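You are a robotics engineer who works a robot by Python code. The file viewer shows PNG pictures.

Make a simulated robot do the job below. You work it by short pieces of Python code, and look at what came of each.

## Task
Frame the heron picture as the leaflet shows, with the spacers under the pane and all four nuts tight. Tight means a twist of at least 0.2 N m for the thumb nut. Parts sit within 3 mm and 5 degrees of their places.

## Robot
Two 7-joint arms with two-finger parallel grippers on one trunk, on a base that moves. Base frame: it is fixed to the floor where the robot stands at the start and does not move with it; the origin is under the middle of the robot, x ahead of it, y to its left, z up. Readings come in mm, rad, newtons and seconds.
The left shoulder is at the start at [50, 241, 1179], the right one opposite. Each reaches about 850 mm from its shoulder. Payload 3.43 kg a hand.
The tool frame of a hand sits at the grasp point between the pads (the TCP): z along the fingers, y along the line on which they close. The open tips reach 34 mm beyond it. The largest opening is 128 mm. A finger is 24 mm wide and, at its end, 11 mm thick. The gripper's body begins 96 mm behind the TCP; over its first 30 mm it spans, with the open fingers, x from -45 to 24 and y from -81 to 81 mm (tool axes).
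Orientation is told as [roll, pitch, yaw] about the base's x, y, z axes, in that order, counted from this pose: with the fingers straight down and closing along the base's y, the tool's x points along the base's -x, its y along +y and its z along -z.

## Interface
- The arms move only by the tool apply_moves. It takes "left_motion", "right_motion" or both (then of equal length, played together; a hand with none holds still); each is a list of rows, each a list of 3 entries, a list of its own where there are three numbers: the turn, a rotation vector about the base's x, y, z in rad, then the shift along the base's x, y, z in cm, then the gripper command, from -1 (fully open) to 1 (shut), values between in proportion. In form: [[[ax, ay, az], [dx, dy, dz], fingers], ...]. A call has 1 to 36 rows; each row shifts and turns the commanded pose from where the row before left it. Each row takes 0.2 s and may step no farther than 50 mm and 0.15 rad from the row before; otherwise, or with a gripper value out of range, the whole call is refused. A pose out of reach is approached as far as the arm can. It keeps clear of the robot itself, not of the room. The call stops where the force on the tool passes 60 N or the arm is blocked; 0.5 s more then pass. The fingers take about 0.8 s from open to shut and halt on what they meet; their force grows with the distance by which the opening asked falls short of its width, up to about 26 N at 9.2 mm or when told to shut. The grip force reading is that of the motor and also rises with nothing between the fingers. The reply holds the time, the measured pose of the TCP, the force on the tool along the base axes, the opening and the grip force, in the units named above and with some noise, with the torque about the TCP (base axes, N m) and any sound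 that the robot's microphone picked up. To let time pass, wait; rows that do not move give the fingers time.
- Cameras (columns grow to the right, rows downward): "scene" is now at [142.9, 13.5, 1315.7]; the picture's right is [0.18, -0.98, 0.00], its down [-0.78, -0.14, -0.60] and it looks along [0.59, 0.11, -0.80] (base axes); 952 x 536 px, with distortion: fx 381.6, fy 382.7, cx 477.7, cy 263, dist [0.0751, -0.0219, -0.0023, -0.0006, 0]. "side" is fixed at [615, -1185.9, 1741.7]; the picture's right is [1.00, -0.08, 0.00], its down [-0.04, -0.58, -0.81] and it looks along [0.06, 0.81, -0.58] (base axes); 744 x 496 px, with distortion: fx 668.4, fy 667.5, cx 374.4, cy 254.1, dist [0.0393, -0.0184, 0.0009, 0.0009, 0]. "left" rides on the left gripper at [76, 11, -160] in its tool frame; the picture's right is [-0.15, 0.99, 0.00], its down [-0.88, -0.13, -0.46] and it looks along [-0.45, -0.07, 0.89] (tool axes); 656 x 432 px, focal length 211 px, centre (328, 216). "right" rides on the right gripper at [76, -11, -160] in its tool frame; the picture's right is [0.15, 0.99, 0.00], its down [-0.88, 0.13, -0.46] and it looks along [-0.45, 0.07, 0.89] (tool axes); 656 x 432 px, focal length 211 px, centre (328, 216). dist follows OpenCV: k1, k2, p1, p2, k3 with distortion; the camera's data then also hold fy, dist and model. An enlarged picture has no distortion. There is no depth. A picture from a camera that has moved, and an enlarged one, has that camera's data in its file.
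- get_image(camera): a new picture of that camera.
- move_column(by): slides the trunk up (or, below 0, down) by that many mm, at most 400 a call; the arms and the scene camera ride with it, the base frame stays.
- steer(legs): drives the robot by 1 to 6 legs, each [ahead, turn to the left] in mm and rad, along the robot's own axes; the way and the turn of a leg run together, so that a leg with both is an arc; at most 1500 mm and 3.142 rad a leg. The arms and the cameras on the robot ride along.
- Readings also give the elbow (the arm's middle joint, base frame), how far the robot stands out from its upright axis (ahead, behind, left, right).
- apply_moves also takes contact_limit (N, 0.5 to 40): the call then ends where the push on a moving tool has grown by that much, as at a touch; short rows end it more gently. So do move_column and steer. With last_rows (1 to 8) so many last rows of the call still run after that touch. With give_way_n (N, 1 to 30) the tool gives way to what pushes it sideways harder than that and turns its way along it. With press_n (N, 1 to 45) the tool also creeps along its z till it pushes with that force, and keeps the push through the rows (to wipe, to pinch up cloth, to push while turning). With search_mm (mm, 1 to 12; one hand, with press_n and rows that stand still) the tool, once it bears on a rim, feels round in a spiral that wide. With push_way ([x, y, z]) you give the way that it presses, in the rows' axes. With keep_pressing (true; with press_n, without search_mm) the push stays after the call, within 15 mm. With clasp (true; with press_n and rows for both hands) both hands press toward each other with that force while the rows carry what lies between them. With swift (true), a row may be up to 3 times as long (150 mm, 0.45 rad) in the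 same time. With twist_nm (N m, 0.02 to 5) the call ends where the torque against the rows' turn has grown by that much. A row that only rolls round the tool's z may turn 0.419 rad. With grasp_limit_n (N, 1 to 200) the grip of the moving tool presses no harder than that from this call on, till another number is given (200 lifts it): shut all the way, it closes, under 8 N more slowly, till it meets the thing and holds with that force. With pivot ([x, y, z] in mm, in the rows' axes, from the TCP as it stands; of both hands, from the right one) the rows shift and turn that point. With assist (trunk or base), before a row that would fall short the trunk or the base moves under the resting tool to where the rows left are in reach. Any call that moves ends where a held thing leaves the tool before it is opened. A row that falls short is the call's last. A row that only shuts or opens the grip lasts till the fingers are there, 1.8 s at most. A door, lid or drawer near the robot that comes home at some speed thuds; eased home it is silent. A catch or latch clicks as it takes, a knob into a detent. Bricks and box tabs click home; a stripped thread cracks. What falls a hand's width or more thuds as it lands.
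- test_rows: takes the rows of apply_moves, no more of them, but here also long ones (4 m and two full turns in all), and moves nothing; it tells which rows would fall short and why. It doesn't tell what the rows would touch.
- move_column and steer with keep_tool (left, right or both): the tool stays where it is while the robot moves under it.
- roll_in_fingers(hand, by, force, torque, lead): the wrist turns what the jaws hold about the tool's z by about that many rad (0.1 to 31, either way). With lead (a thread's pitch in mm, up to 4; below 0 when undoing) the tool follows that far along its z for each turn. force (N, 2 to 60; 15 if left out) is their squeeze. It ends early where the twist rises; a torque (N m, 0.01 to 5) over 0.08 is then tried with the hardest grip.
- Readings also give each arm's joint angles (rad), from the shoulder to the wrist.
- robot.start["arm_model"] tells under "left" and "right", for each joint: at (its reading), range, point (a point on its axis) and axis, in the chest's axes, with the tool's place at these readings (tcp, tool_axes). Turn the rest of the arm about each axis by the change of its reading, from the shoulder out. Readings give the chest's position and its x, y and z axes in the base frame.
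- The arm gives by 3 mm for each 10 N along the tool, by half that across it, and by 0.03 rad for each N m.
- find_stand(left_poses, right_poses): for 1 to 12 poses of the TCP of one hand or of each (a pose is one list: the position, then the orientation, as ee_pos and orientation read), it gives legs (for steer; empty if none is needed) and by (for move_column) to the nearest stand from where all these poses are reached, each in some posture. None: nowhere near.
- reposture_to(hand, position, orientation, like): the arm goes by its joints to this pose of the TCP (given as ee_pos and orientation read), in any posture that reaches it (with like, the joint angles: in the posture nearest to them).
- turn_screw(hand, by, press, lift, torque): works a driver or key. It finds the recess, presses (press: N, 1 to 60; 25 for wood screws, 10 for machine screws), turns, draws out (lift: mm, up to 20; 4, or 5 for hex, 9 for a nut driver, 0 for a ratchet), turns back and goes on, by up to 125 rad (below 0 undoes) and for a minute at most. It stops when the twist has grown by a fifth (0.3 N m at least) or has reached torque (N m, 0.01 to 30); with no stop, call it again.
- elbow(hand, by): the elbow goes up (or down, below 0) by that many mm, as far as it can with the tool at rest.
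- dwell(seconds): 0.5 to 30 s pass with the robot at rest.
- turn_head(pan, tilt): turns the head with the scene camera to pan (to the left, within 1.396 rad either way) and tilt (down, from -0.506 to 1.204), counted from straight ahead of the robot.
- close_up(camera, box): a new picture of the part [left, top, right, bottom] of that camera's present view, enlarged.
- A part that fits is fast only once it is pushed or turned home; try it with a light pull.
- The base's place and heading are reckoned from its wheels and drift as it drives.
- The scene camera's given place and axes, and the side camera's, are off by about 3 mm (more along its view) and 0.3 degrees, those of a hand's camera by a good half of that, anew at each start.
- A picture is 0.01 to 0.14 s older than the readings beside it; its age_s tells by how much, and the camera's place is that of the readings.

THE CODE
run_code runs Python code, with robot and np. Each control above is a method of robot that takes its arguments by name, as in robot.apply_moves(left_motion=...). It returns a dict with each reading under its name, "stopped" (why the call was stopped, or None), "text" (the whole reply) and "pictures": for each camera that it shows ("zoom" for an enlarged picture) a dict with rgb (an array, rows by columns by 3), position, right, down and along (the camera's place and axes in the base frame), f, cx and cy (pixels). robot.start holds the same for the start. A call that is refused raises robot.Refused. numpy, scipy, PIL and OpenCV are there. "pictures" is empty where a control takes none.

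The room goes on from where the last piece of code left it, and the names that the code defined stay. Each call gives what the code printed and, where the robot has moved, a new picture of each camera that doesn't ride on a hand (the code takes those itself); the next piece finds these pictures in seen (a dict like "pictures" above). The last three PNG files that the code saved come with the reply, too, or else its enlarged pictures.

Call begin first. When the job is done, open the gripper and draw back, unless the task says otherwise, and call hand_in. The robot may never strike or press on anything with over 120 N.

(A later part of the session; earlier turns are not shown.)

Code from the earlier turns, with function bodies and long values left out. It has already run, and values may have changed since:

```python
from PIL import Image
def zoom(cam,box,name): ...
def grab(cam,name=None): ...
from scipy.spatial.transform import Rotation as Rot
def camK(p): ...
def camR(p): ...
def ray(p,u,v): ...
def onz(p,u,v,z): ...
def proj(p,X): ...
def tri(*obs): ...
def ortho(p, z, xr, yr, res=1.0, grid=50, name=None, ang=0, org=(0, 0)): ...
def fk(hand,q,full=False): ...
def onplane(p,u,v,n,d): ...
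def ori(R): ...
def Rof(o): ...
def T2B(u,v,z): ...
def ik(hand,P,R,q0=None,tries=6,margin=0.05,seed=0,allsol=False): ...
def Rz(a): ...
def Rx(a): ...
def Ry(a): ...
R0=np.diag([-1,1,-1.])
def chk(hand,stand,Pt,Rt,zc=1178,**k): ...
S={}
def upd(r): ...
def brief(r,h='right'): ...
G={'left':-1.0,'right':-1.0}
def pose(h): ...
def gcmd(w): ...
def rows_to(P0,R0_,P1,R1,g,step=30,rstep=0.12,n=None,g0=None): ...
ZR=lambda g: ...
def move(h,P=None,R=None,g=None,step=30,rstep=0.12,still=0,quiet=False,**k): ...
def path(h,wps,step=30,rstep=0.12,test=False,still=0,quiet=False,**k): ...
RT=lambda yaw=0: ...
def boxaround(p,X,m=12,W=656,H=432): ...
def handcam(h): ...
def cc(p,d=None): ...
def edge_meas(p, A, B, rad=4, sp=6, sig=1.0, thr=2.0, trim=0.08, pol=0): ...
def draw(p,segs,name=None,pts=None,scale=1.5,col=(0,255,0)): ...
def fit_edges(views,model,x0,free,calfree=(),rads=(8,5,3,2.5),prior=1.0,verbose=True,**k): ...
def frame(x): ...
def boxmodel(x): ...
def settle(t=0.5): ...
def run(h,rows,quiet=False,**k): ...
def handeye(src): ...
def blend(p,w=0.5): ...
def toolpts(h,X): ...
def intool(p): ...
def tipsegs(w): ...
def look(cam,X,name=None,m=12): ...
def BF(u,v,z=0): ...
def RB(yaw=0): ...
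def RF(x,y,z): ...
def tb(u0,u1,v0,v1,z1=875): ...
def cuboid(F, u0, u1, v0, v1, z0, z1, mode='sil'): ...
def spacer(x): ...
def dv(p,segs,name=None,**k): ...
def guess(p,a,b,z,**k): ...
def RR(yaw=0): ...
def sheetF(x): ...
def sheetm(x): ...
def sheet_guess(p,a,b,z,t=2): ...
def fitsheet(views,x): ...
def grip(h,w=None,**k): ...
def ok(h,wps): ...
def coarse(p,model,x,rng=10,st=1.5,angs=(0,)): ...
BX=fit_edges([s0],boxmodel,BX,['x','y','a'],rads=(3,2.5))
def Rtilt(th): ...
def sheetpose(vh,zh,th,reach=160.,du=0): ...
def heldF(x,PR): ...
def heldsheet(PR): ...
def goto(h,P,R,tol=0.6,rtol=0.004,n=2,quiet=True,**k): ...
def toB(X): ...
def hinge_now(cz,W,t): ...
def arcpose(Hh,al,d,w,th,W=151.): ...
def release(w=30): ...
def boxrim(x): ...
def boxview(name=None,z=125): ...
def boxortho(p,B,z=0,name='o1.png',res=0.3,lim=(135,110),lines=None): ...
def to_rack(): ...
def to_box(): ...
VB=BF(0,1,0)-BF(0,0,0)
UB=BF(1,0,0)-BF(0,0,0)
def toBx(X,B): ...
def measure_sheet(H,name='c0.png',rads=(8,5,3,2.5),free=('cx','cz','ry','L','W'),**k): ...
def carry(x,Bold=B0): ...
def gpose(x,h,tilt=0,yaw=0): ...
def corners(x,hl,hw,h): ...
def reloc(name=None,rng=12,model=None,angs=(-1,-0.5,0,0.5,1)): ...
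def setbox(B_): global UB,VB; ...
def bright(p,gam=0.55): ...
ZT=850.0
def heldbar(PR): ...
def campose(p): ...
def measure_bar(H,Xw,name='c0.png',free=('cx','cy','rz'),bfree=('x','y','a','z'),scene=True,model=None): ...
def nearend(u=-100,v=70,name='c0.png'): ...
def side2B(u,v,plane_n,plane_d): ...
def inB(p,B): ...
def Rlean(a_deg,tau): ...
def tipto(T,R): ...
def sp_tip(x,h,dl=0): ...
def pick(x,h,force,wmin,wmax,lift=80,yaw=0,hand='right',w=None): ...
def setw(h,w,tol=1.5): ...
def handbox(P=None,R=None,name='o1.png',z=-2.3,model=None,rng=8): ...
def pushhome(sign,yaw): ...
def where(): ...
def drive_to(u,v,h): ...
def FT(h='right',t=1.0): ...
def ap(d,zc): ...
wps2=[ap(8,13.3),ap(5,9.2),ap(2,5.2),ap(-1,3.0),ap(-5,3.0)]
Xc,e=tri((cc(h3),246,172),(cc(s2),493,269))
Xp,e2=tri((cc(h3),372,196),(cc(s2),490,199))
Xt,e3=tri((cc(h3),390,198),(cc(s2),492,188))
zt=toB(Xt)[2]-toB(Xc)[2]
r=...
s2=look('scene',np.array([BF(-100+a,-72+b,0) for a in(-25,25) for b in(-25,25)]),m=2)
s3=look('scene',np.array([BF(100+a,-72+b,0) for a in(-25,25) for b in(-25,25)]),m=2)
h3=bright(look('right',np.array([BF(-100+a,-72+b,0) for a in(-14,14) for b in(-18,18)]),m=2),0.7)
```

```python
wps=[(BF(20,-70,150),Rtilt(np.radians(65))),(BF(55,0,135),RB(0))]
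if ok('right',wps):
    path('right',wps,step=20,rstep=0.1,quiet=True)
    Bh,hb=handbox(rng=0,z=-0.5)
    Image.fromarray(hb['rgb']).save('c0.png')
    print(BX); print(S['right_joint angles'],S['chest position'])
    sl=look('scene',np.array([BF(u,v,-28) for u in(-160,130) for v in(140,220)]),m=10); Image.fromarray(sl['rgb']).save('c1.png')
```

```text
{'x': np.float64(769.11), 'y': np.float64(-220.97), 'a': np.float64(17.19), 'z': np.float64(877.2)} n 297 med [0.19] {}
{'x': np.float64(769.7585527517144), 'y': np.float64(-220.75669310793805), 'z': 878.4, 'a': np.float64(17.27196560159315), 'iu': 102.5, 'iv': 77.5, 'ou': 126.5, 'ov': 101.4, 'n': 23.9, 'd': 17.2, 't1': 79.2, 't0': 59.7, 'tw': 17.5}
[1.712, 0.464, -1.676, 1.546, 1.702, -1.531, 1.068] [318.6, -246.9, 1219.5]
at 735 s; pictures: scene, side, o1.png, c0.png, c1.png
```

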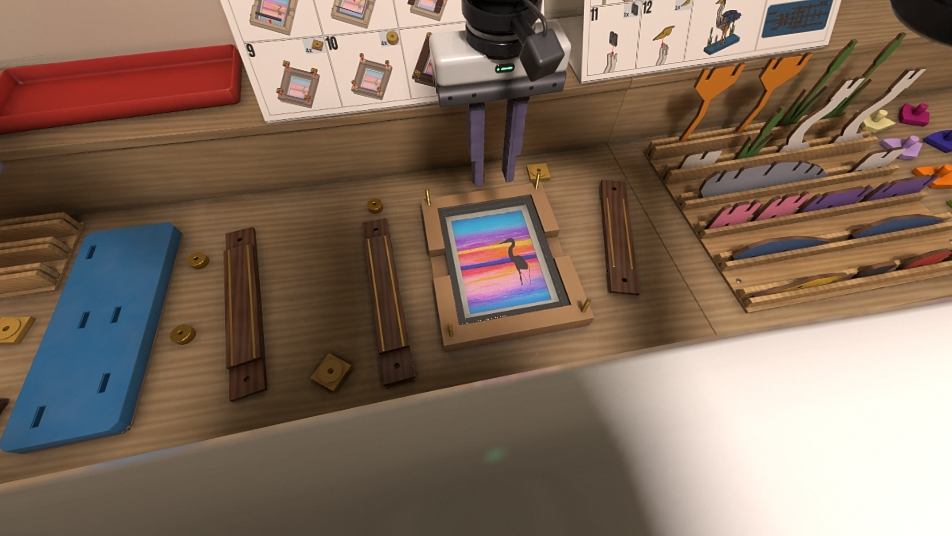

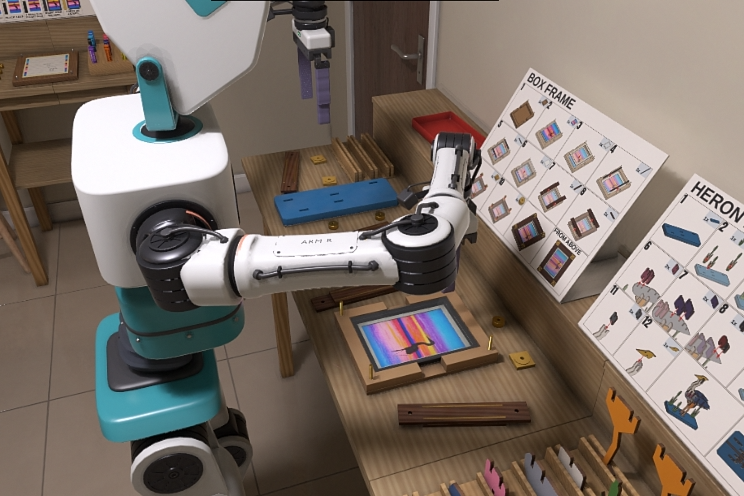

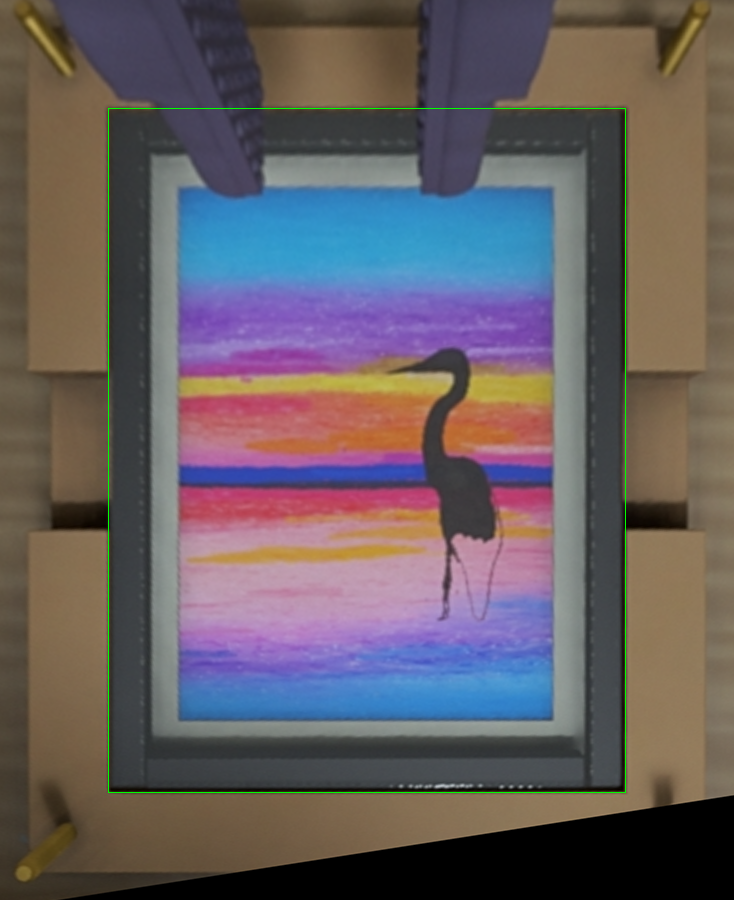

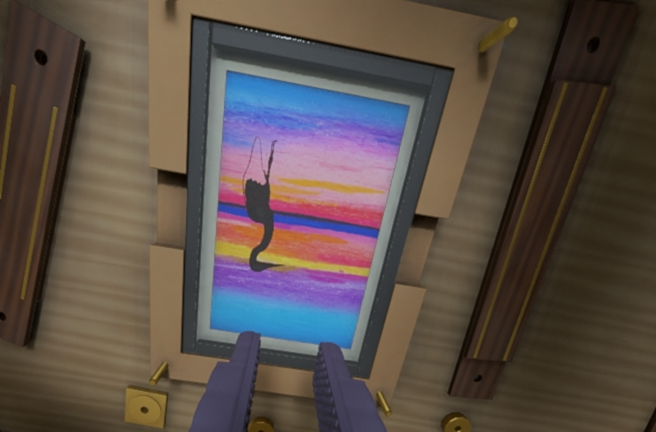

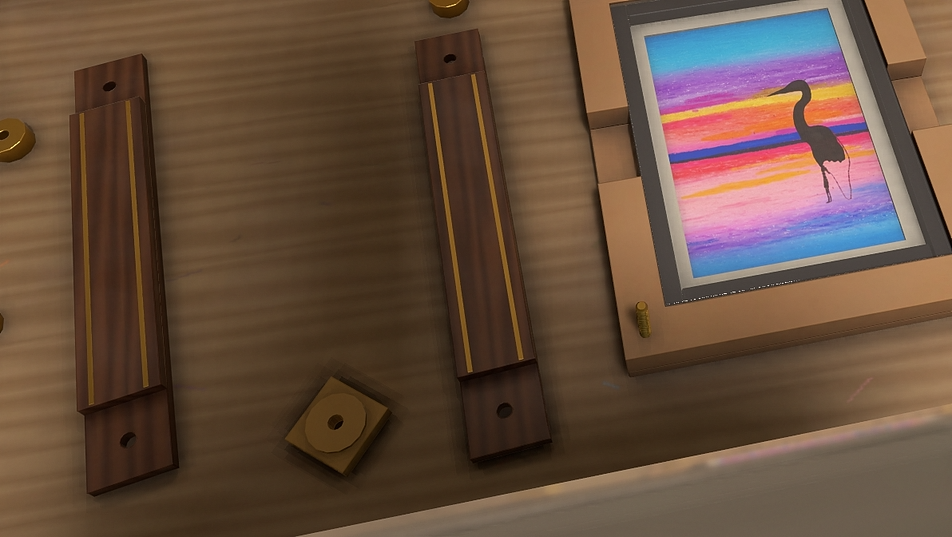

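```python
def circ(F,u,v,z,r,n=8,vis=None):
    t=np.linspace(0,2*np.pi,n+1); k=r/np.cos(np.pi/n*0.8)
    return [(F(u+k*np.cos(a),v+k*np.sin(a),z),F(u+k*np.cos(b),v+k*np.sin(b),z),vis) for a,b in zip(t[:-1],t[1:])]
def lrailF(F,x):
    L,W_,h1,h2,L2=x['L']/2,x['W']/2,x['h1'],x['h2'],x['L2']/2
    s=cuboid(F,-L2,L2,-W_,W_,0,h2)
    s=[q for q in s if not (abs(toLoc(F,q[0])[2])<1e-3 and abs(toLoc(F,q[1])[2])<1e-3 and abs(toLoc(F,q[0])[0]-toLoc(F,q[1])[0])<1e-3)]
    s=[q for q in s if abs(toLoc(F,q[0])[2]-toLoc(F,q[1])[2])<1e-3]
    for k in(1,-1):
        e=cuboid(F,min(k*L2,k*L),max(k*L2,k*L),-W_,W_,0,h1)
        s+=[q for q in e if max(abs(toLoc(F,q[0])[0]),abs(toLoc(F,q[1])[0]))>L2+1]
    return s
def toLoc(F,X):
    O=F(0,0,0); return np.array([F(1,0,0)-O,F(0,1,0)-O,F(0,0,1)-O])@(X-O)
def lrail(x):
    F=frame(x); return lrailF(F,x)+circ(F,x['hu'],x['hv'],x['h1'],x['r'])+circ(F,-x['hu'],x['hv'],x['h1'],x['r'])
s0=look('scene',np.array([BF(u,v,-28) for u in(-160,130) for v in(140,220)]),m=10)
A=onz(cc(sl),504,410,ZT+9); B=onz(cc(sl),449,58,ZT+9); print(toB(A),toB(B),np.linalg.norm(A-B))
L1=guess(sl,(504,410),(449,58),ZT+9); L1.update(L=271,W=42,h1=9,h2=18,L2=187,hu=114.5,hv=0,r=4)
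Pv=frame(L1)(40,0,0)+[0,0,150]; Rv=Rz(np.radians(L1['a']))@R0
if ok('right',[(Pv,Rv)]):
    goto('right',Pv,Rv,n=0,step=25)
    v1=bright(look('right',corners(L1,140,25,18),m=6),0.7)
    dv(v1,lrail(L1),'c0.png'); dv(sl,lrail(L1),'c1.png')
```

```text
[-133.15  164.77  -19.4 ] [ 94.95 179.9  -19.4 ] 228.60448271636406
at 737 s; pictures: scene, side, c0.png, c1.png
```

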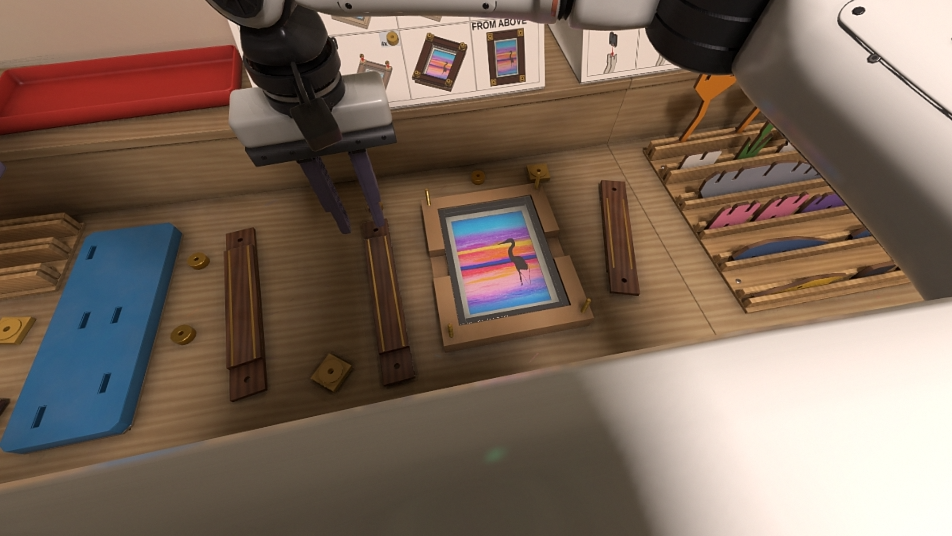

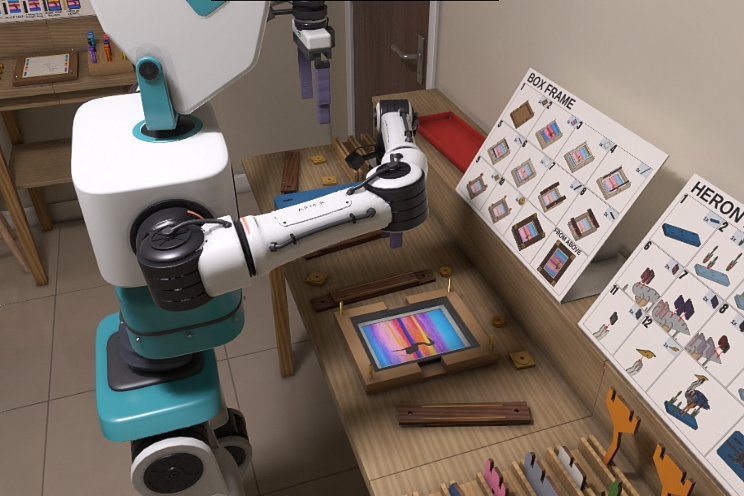

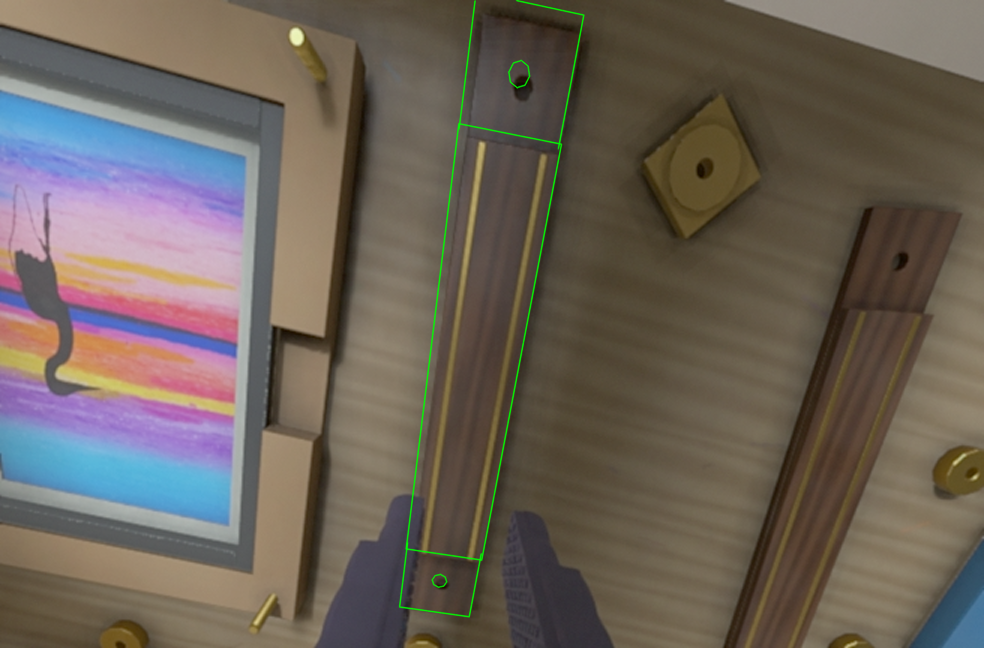

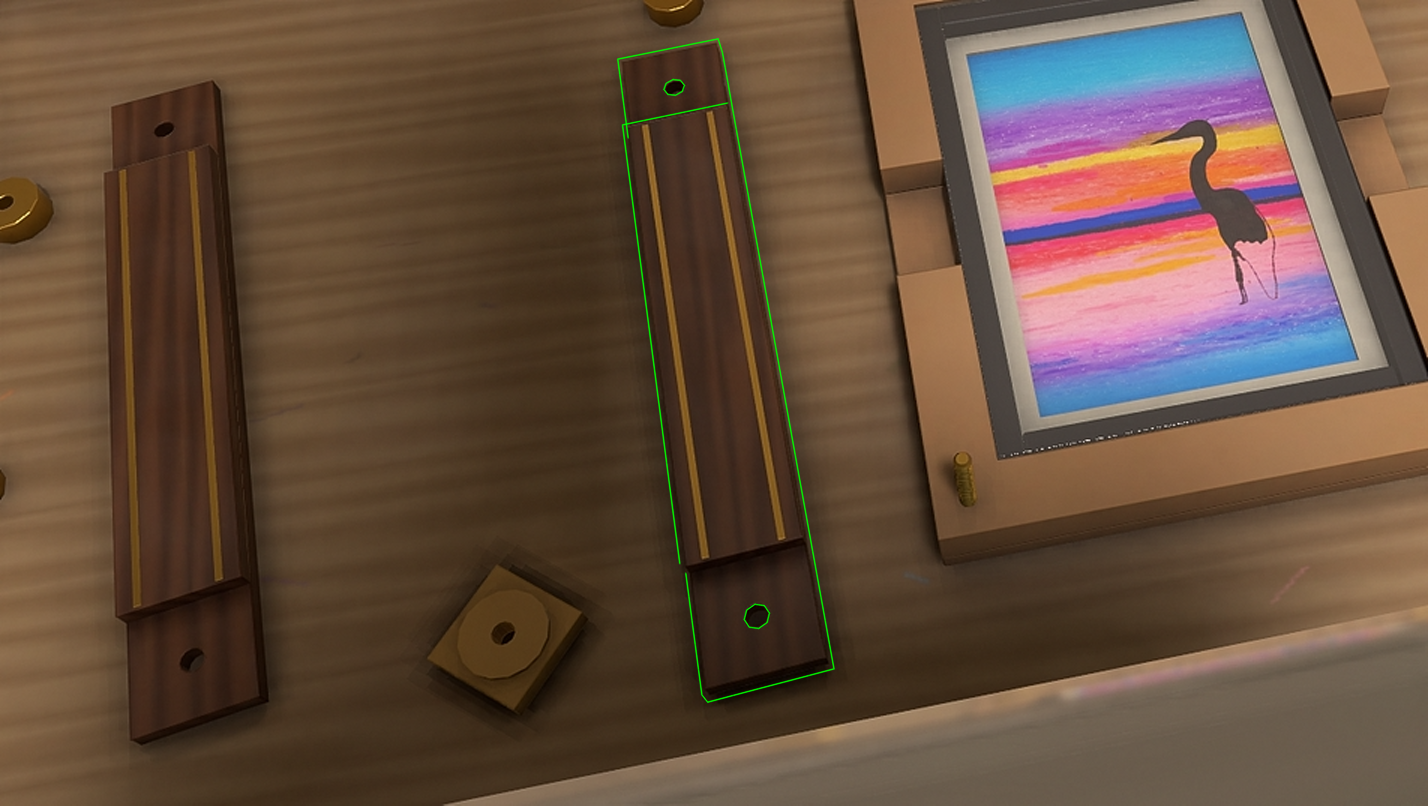

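```python
def gold(F,x,z):
    s=[]
    for k in(1,-1):
        for j in(1,-1): s.append((F(-x['gl'],k*x['gv']+j*x['gw'],z),F(x['gl'],k*x['gv']+j*x['gw'],z)))
    return s
def lrail(x):
    F=frame(x); return lrailF(F,x)+circ(F,x['hu'],x['hv'],x['h1'],x['r'])+circ(F,-x['hu'],x['hv'],x['h1'],x['r'])+gold(F,x,x['h2'])
print('holes',[ (toB(X),e) for X,e in [tri((cc(sl),504,410),(cc(v1),522/1.5,86/1.5)),tri((cc(sl),449,58),(cc(v1),439/1.5,581/1.5))]])
print('gold',[ (toB(X),e) for X,e in [tri((cc(sl),705/1.5,558/1.5),(cc(v1),543/1.5,154/1.5)),tri((cc(sl),781/1.5,540/1.5),(cc(v1),482/1.5,142/1.5)),tri((cc(sl),645/1.5,125/1.5),(cc(v1),473/1.5,558/1.5)),tri((cc(sl),710/1.5,111/1.5),(cc(v1),427/1.5,552/1.5))]])
z1=bright(look('right',corners(L1,140,25,18)[:4]*0+np.array([frame(L1)(-114+a,b,8) for a in(-28,28) for b in(-28,28)]),m=2),0.7)
z2=bright(look('right',np.array([frame(L1)(114+a,b,8) for a in(-28,28) for b in(-28,28)]),m=2),0.7)
Image.fromarray(z1['rgb']).save('c0.png'); Image.fromarray(z2['rgb']).save('c1.png')
z3=bright(look('scene',np.array([frame(L1)(-114+a,b,8) for a in(-32,32) for b in(-28,28)]),m=2),0.7); Image.fromarray(z3['rgb']).save('c2.png')
```

```text
holes [(array([-131.2 ,  166.47,  -25.33]), [0.8, 0.8]), (array([ 96.84, 180.33, -21.71]), [0.0, 0.0])]
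gold [(array([-110.32,  180.9 ,  -19.09]), [0.8, 0.8]), (array([-108.7 ,  155.04,  -19.89]), [0.8, 0.8]), (array([ 77.76, 194.28, -20.11]), [1.9, 1.9]), (array([ 81.35, 168.15, -22.59]), [1.9, 1.9])]
at 737 s; pictures: c0.png, c1.png, c2.png
```

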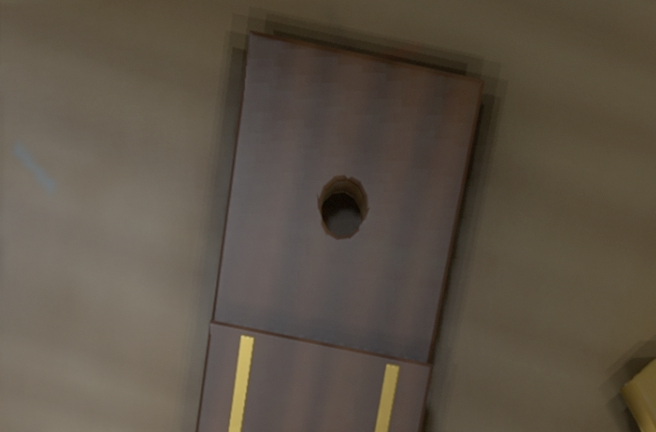

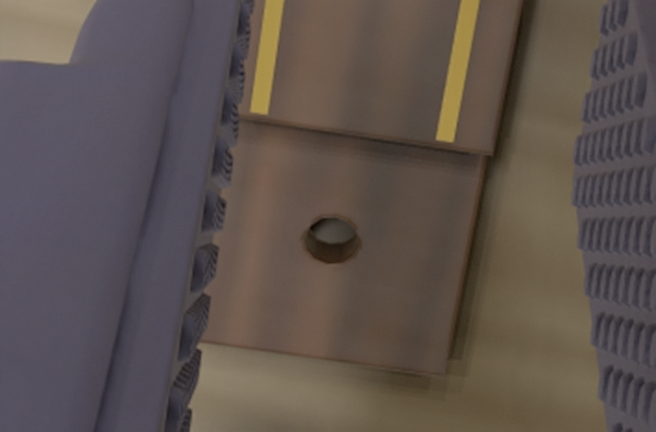

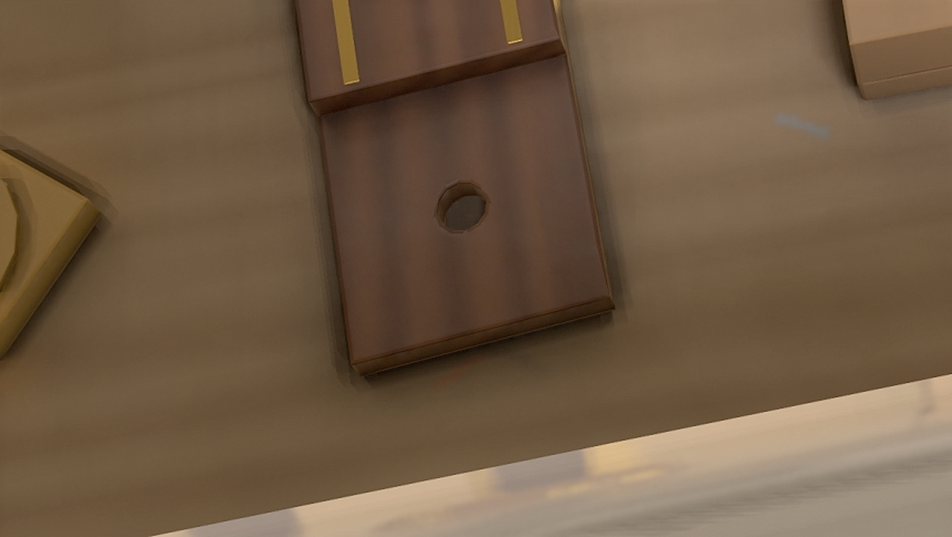

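```python
L1.update(L=269,W=40,h1=6,h2=12,L2=188,gl=92,gv=13,gw=1.1)
for q in (z1,z2,v1): q['nomask']=1
La=dict(L1); La.update(zip('xy',(onz(cc(z1),343,207,ZT+6)[:2]+onz(cc(z2),331,238,ZT+6)[:2])/2))
d=onz(cc(z2),331,238,ZT+6)-onz(cc(z1),343,207,ZT+6); La['a']=np.degrees(np.arctan2(d[1],d[0])); print(np.linalg.norm(d))
La=fit_edges([z1,z2,v1],lrail,La,['x','y','a','z'],rads=(6,4,3),thr=1.5)
La=fit_edges([z1,z2,v1],lrail,La,['x','y','a','z','L','W','L2','r','gv','gw','hv','h2'],rads=(4,3,2.5),thr=1.5)
Ls=fit_edges([sl,z3],lrail,{**La,'z':ZT},['x','y','a'],rads=(8,6,4,3),thr=1.5)
Ls=fit_edges([sl,z3],lrail,Ls,['x','y','a','z','L','W','L2','r','gv','gw','hv','h2','h1'],rads=(4,3,2.5),thr=1.5)
dv(z1,lrail(La),'c0.png',scale=1); dv(z2,lrail(La),'c1.png',scale=1); dv(z3,lrail(Ls),'c2.png',scale=1)
```

```text
229.17654020415867
{'x': np.float64(702.97), 'y': np.float64(-58.47), 'a': np.float64(21.15), 'z': np.float64(850.4)} n 564 med [0.31, 0.23, 0.48] {}
{'x': np.float64(702.87), 'y': np.float64(-58.19), 'a': np.float64(21.14), 'z': np.float64(850.48), 'L': np.float64(268.93), 'W': np.float64(39.32), 'L2': np.float64(189.01), 'r': np.float64(3.99), 'gv': np.float64(13.01), 'gw': np.float64(1.23), 'hv': np.float64(0.13), 'h2': np.float64(10.76)} n 617 med [0.13, 0.22, 0.39] {}
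{'x': np.float64(703.27), 'y': np.float64(-60.18), 'a': np.float64(20.85)} n 502 med [0.33, 0.2] {}
{'x': np.float64(699.78), 'y': np.float64(-61.88), 'a': np.float64(21.0), 'z': np.float64(854.74), 'L': np.float64(264.24), 'W': np.float64(38.83), 'L2': np.float64(193.71), 'r': np.float64(3.66), 'gv': np.float64(12.96), 'gw': np.float64(1.24), 'hv': np.float64(-0.6), 'h2': np.float64(8.57), 'h1': np.float64(6.53)} n 505 med [0.09, 0.13] {}
at 737 s; pictures: c0.png, c1.png, c2.png
```

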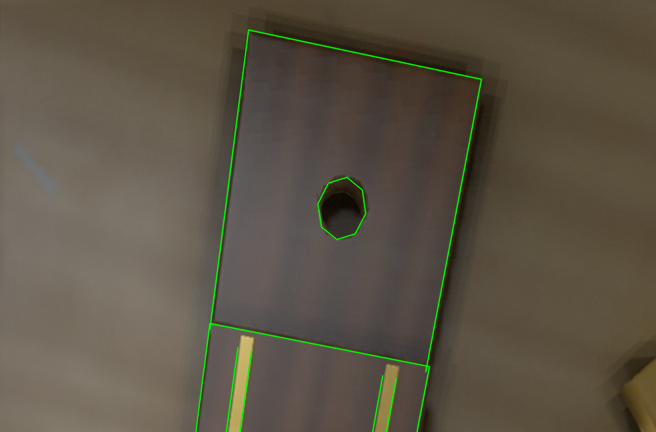

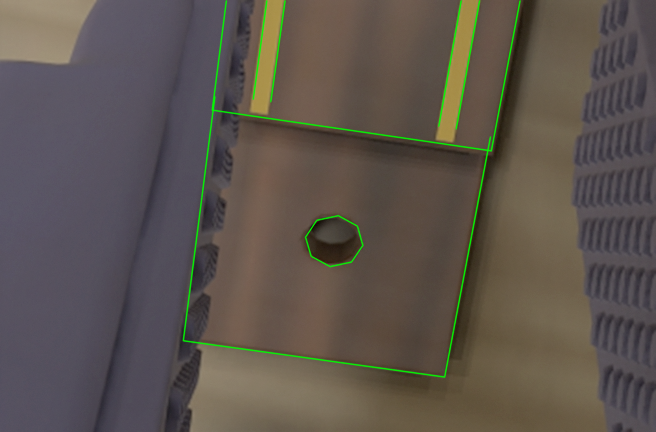

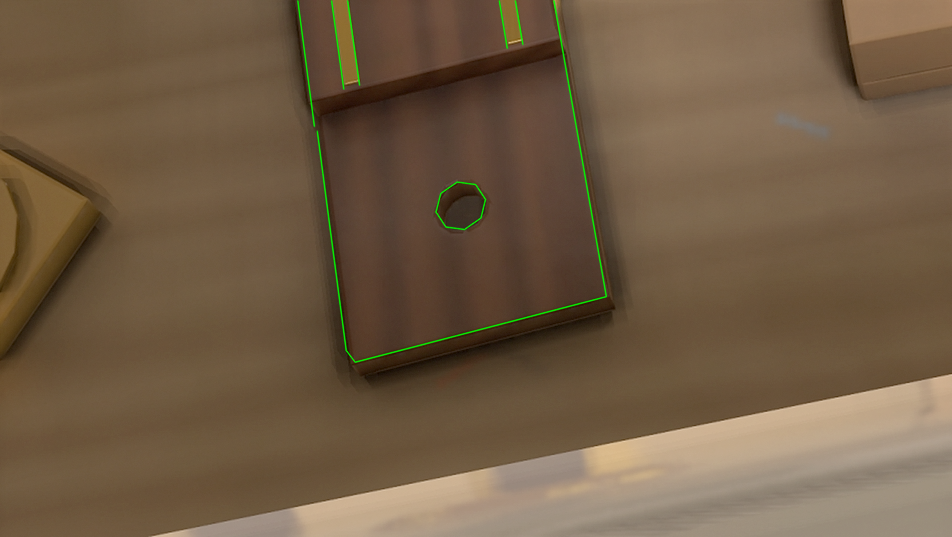

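```python
LR=dict(L=269,W=39.6,h1=6,h2=11.6,L2=189,gl=92,gv=13,gw=1.23,hu=114.5,hv=0,r=4)
P,R=gpose(La,50)
if ok('right',[(P,R),gpose(La,2)]):
    setw('right',58); goto('right',P,R,n=0,step=20)
    good=pick(La,2.0,22,36,41,lift=95); print(good)
hf=grab('right'); Image.fromarray(bright(hf,0.7)['rgb']).save('c0.png')
```

```text
tip h 0.2999999999999545
grip 39.6 20.4 [0.14, 0.02, 0.15]
lifted 39.6 [0.13, -0.47, -0.89]
True
at 751 s; pictures: scene, side, c0.png
```

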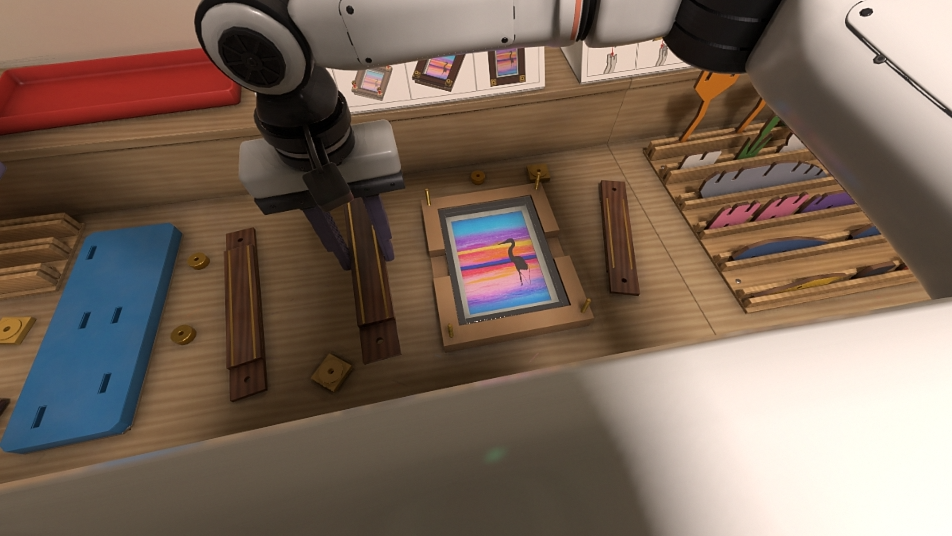

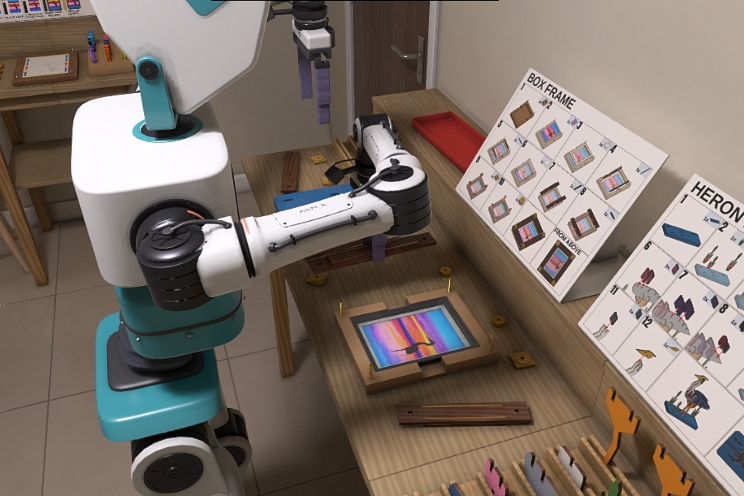

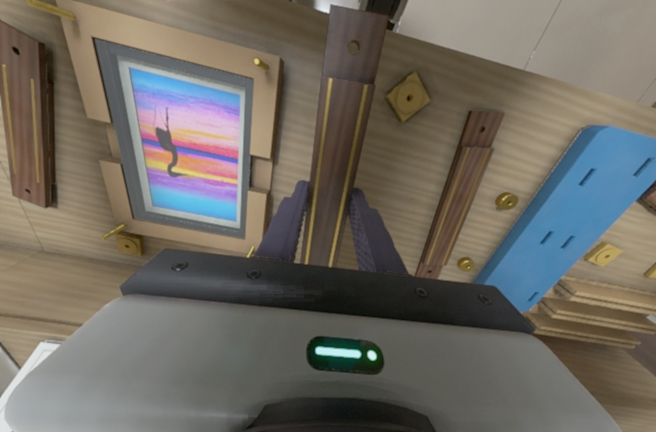

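```python
def heldG(x,PR):
    P,R=PR; Rl=Rot.from_rotvec(np.radians([x['rx'],x['ry'],x['rz']])).as_matrix(); O=np.array([x['cx'],x['cy'],x['cz']])
    return lambda a,b,c:P+R@(O+Rl@np.array([-a,b,-c],float))
def bodyvis(p):
    # test: is a world point hidden by the gripper's body in this hand picture
    P,R=campose(p); C=(cc(p)['position']-P)@R
    def f(X):
        x=(X-P)@R; t=(-96-C[2])/(x[2]-C[2]); y=C+t*(x-C); return not (y[0]<27 and abs(y[1])<90)
    return f
def clipsegs(segs,f,n=6):
    out=[]
    for s in segs:
        k=n if np.linalg.norm(s[1]-s[0])>60 else 1
        for i in range(k):
            a=s[0]+(s[1]-s[0])*i/k; b=s[0]+(s[1]-s[0])*(i+1)/k
            v=s[2] if len(s)>2 else None
            out.append((a,b,(lambda C,a=a,b=b,v=v:(v is None or v(C)) and f(a) and f(b))))
    return out
def heldrail(p,shape):
    PR=campose(p); f=bodyvis(p)
    return lambda x:clipsegs(shape(heldG(x,PR),x),f)
def lshape(F,x): return lrailF(F,x)+circ(F,x['hu'],x['hv'],x['h1'],x['r'])+circ(F,-x['hu'],x['hv'],x['h1'],x['r'])+gold(F,x,x['h2'])
def studs(x,C,which=((1,1),(1,-1),(-1,1),(-1,-1)),z0=2):
    F=frame(x); s=[]
    for a,b in which:
        X=F(a*x['su'],b*x['sv'],0); d=X-C; n=np.array([-d[1],d[0],0]); n/=np.linalg.norm(n)
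        for k in(1,-1): s.append((X+k*x['sr']*n+[0,0,z0],X+k*x['sr']*n+[0,0,x['sh']-2]))
    return s
BX.update(su=114.5,sv=89.5,sr=3,sh=33)
HL=dict(LR,cx=0,cy=0,cz=34.5,rx=0,ry=0,rz=0)
# stud height from the earlier pictures
print('stud top',toB(tri((cc(hb),513,23),(cc(sl),641,305))[0]))
wps=[(BF(0,89.5,34+62),RB(0))]
if ok('right',wps):
    goto('right',*wps[0],n=0,step=15)
    hp=bright(look('right',np.array([BF(u,v,z) for u in(-135,40) for v in(-60,110) for z in(0,60)]),m=4),0.7)
    H1=fit_edges([hp],heldrail(hp,lshape),HL,['cx','cy','rz'],rads=(6,4,3,2.5),sp=3,thr=1.2)
    H1=fit_edges([hp],heldrail(hp,lshape),H1,['cx','cy','rz','cz','ry'],rads=(3,2.5),sp=3,thr=1.2)
    dv(hp,heldrail(hp,lshape)(H1)+boxrim(BX)+studs(BX,cc(hp)['position']),'c0.png')
```

```text
stud top [-114.33   89.29   34.18]
{'cx': np.float64(1.0), 'cy': np.float64(0.74), 'rz': np.float64(-0.24)} n 680 med [0.35] {}
{'cx': np.float64(1.1), 'cy': np.float64(0.71), 'rz': np.float64(-0.22), 'cz': np.float64(33.78), 'ry': np.float64(-0.59)} n 682 med [0.3] {}
at 753 s; pictures: scene, side, c0.png
```

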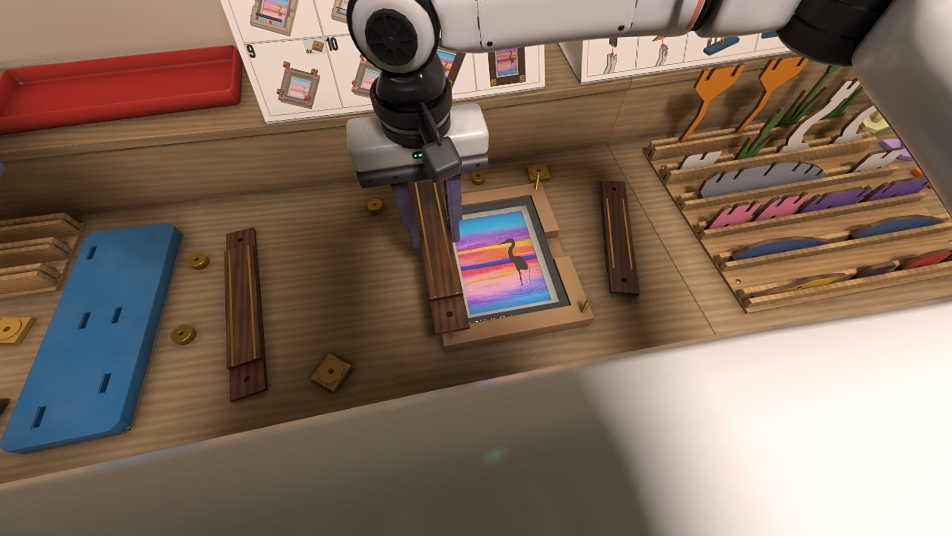

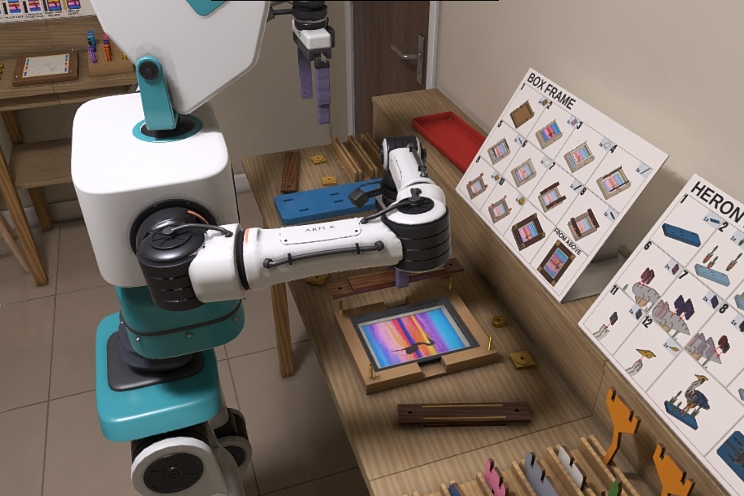

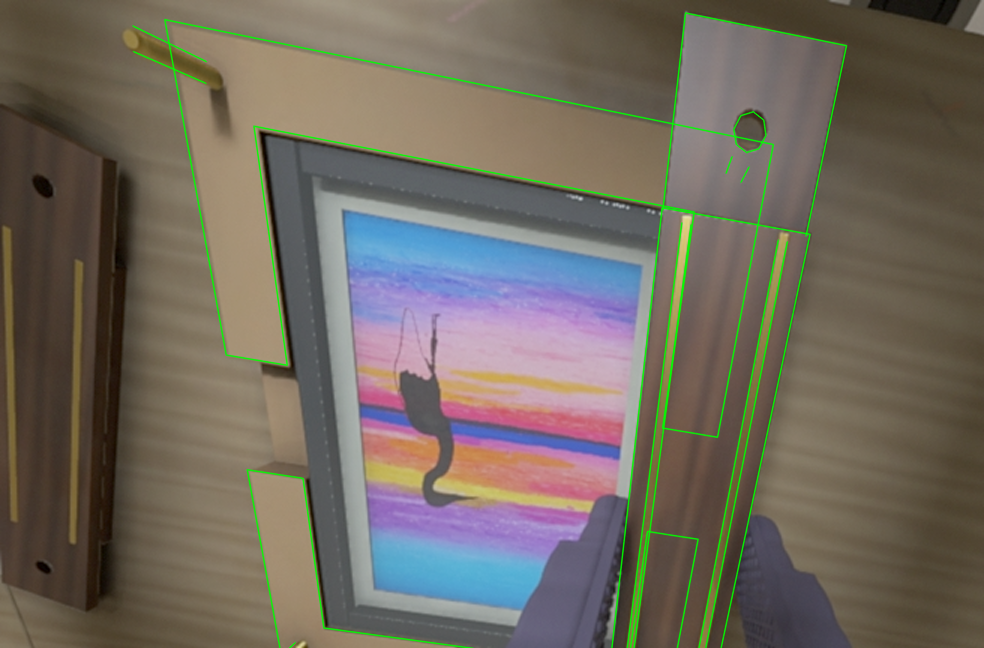

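```python
BX['sh']=34
def notunder(p,H,hl,hw,h):
    F=heldG(H,campose(p)); C=toLoc(F,cc(p)['position'])
    def f(X):
        x=toLoc(F,X)
        for z in(0,h):
            t=(z-C[2])/(x[2]-C[2]); y=C+t*(x-C)
            if abs(y[0])<hl+2 and abs(y[1])<hw+2: return False
        return True
    return f
def boxvis(p,H,base=None,n=10,st=((1,1),(1,-1),(-1,1),(-1,-1)),z0=2):
    f1=bodyvis(p); f2=notunder(p,H,H['L']/2,H['W']/2,H['h2']); C=cc(p)['position']; base=base or boxrim
    return lambda x:clipsegs(base(x)+studs(x,C,st,z0),lambda X:f1(X) and f2(X),n)
def measure_rail(H,Xw,shape=lshape,base=None,name='c0.png',free=('cx','cy','rz'),bfree=('x','y','a','z'),z0=2,B0=None):
    hp=bright(look('right',Xw,m=4),0.7)
    H=fit_edges([hp],heldrail(hp,shape),H,list(free),rads=(4,3,2.5),sp=3,thr=1.2)
    m=boxvis(hp,H,base,z0=z0); Bh=fit_edges([hp],m,B0 or BX,list(bfree),rads=(5,3,2.5),thr=1.2)
    F=heldG(H,campose(hp)); e=np.array([toBx(F(a,0,0),Bh) for a in(-H['hu'],H['hu'])]); print('holes',e[0],e[1])
    dv(hp,heldrail(hp,shape)(H)+m(Bh),name)
    return H,Bh,e
def correct(e,tgt,dz=0,h='right',lev=0.0):
    # relative move that brings the holes e (box coords) onto tgt
    tgt=np.array(tgt,float); d=e[1,:2]-e[0,:2]; t=tgt[1]-tgt[0]; da=np.arctan2(d[0]*t[1]-d[1]*t[0],d@t)
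    s=tgt.mean(0)-e[:,:2].mean(0); w=UB*s[0]+VB*s[1]+[0,0,dz]; print('shift',s,'turn',np.degrees(da))
    return run(h,[[[0,0,float(da)],[float(v/10) for v in w],G[h]]],quiet=True)
def nudge(h,w,rv=(0,0,0),n=1,**k):
    return run(h,[[[float(a/n) for a in rv],[float(v/10/n) for v in w],G[h]]]*n,**k)
nudge('right',[0,0,-22],n=5,quiet=True); settle()
XW=np.array([BF(u,v,z) for u in(-135,60) for v in(-105,110) for z in(0,45)])
H1,Bh,e=measure_rail(H1,XW)
z1=bright(look('right',np.array([BF(-114.5+a,89.5+b,40) for a in(-12,12) for b in(-12,12)]),m=1),0.7); Image.fromarray(z1['rgb']).save('c1.png')
z3=bright(look('side',np.array([BF(u,89.5,z) for u in(-135,135) for z in(0,55)]),m=1),0.7); Image.fromarray(z3['rgb']).save('c2.png')
```

```text
{'cx': np.float64(1.12), 'cy': np.float64(0.65), 'rz': np.float64(-0.15)} n 692 med [0.33] {}
{'x': np.float64(769.74), 'y': np.float64(-220.53), 'a': np.float64(17.05), 'z': np.float64(878.89)} n 216 med [0.19] {}
holes [-115.45   88.06   38.96] [113.52  91.72  40.48]
at 755 s; pictures: scene, side, c0.png, c1.png, c2.png
```

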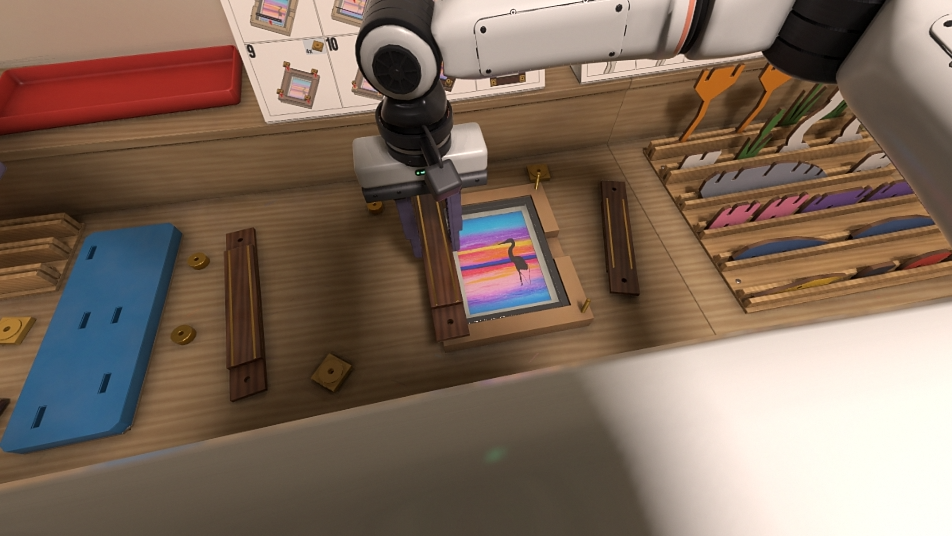

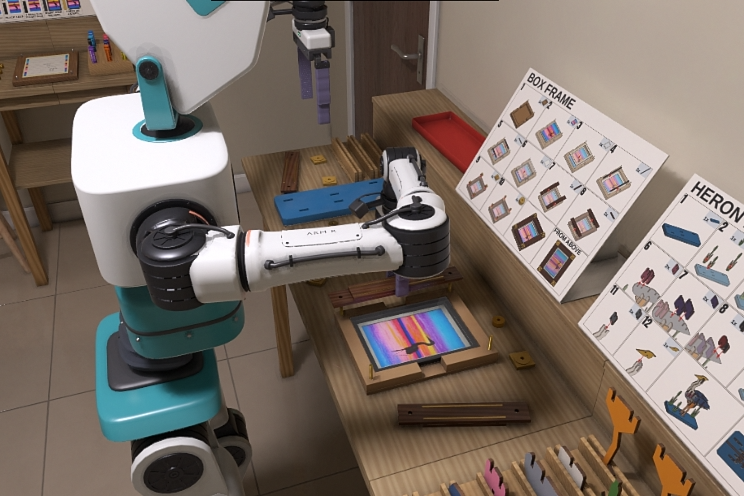

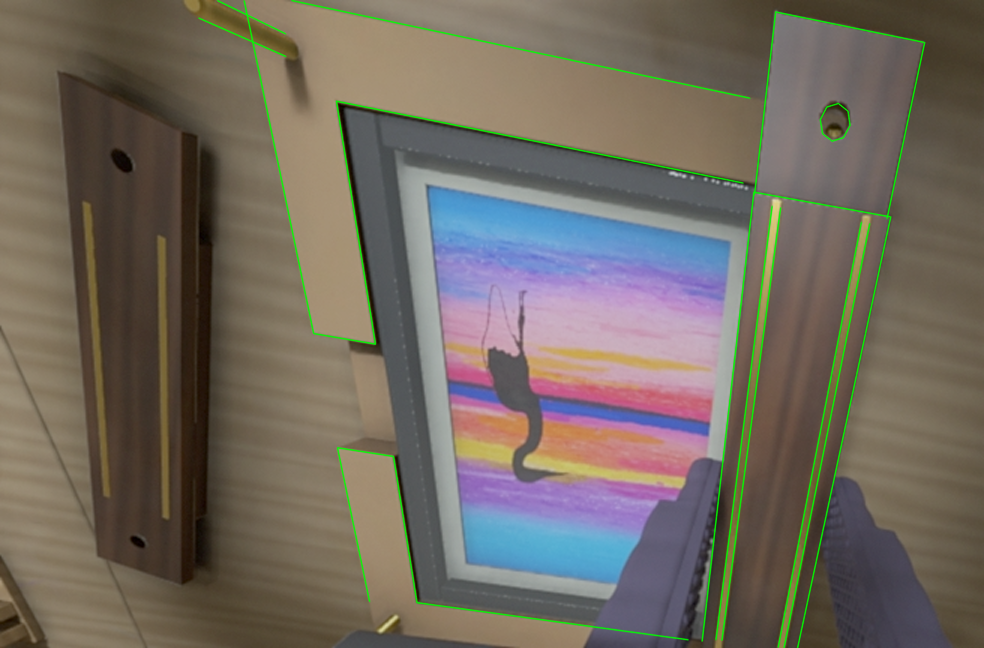

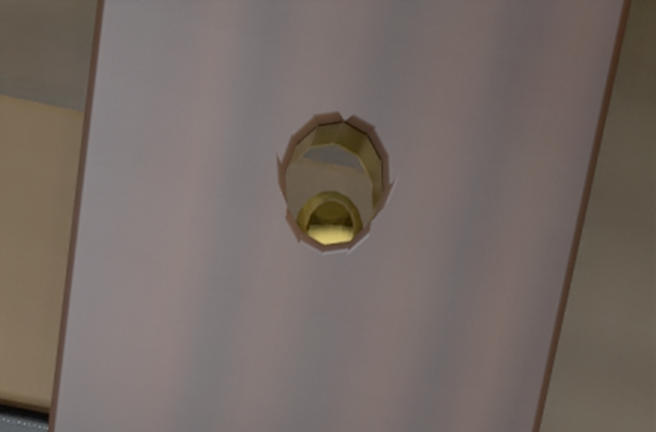

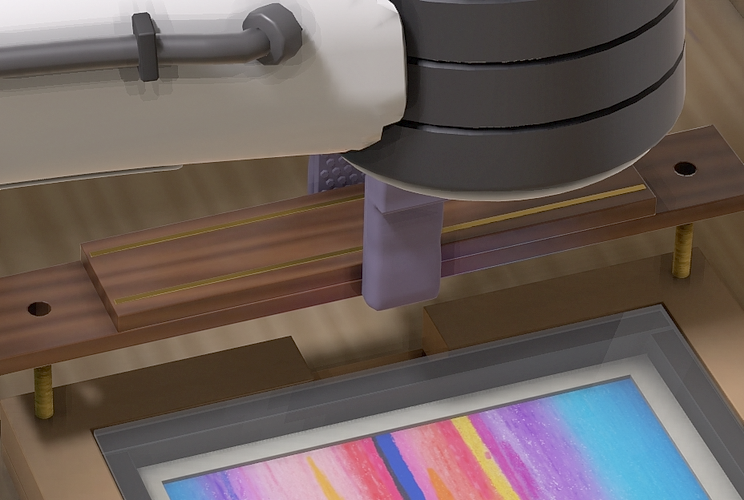

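```python
TL=[(-114.5,89.5),(114.5,89.5)]
correct(e,TL,dz=-2); settle()
H1,Bh,e=measure_rail(H1,XW)
z1=bright(look('right',np.array([BF(-114.5+a,89.5+b,40) for a in(-12,12) for b in(-12,12)]),m=1),0.7); Image.fromarray(z1['rgb']).save('c1.png')
print(toB(pose('right')[0]),S['right_orientation'])
```

```text
shift [ 0.96 -0.39] turn -0.9165031398001705
{'cx': np.float64(1.12), 'cy': np.float64(0.65), 'rz': np.float64(-0.17)} n 694 med [0.32] {}
{'x': np.float64(770.49), 'y': np.float64(-220.05), 'a': np.float64(17.06), 'z': np.float64(878.55)} n 222 med [0.22] {}
holes [-114.63   89.65   36.99] [114.36  89.4   38.56]
[ 1.6 89.2 71.4] [-0.001, 0.003, 0.294]
at 756 s; pictures: scene, side, c0.png, c1.png
```

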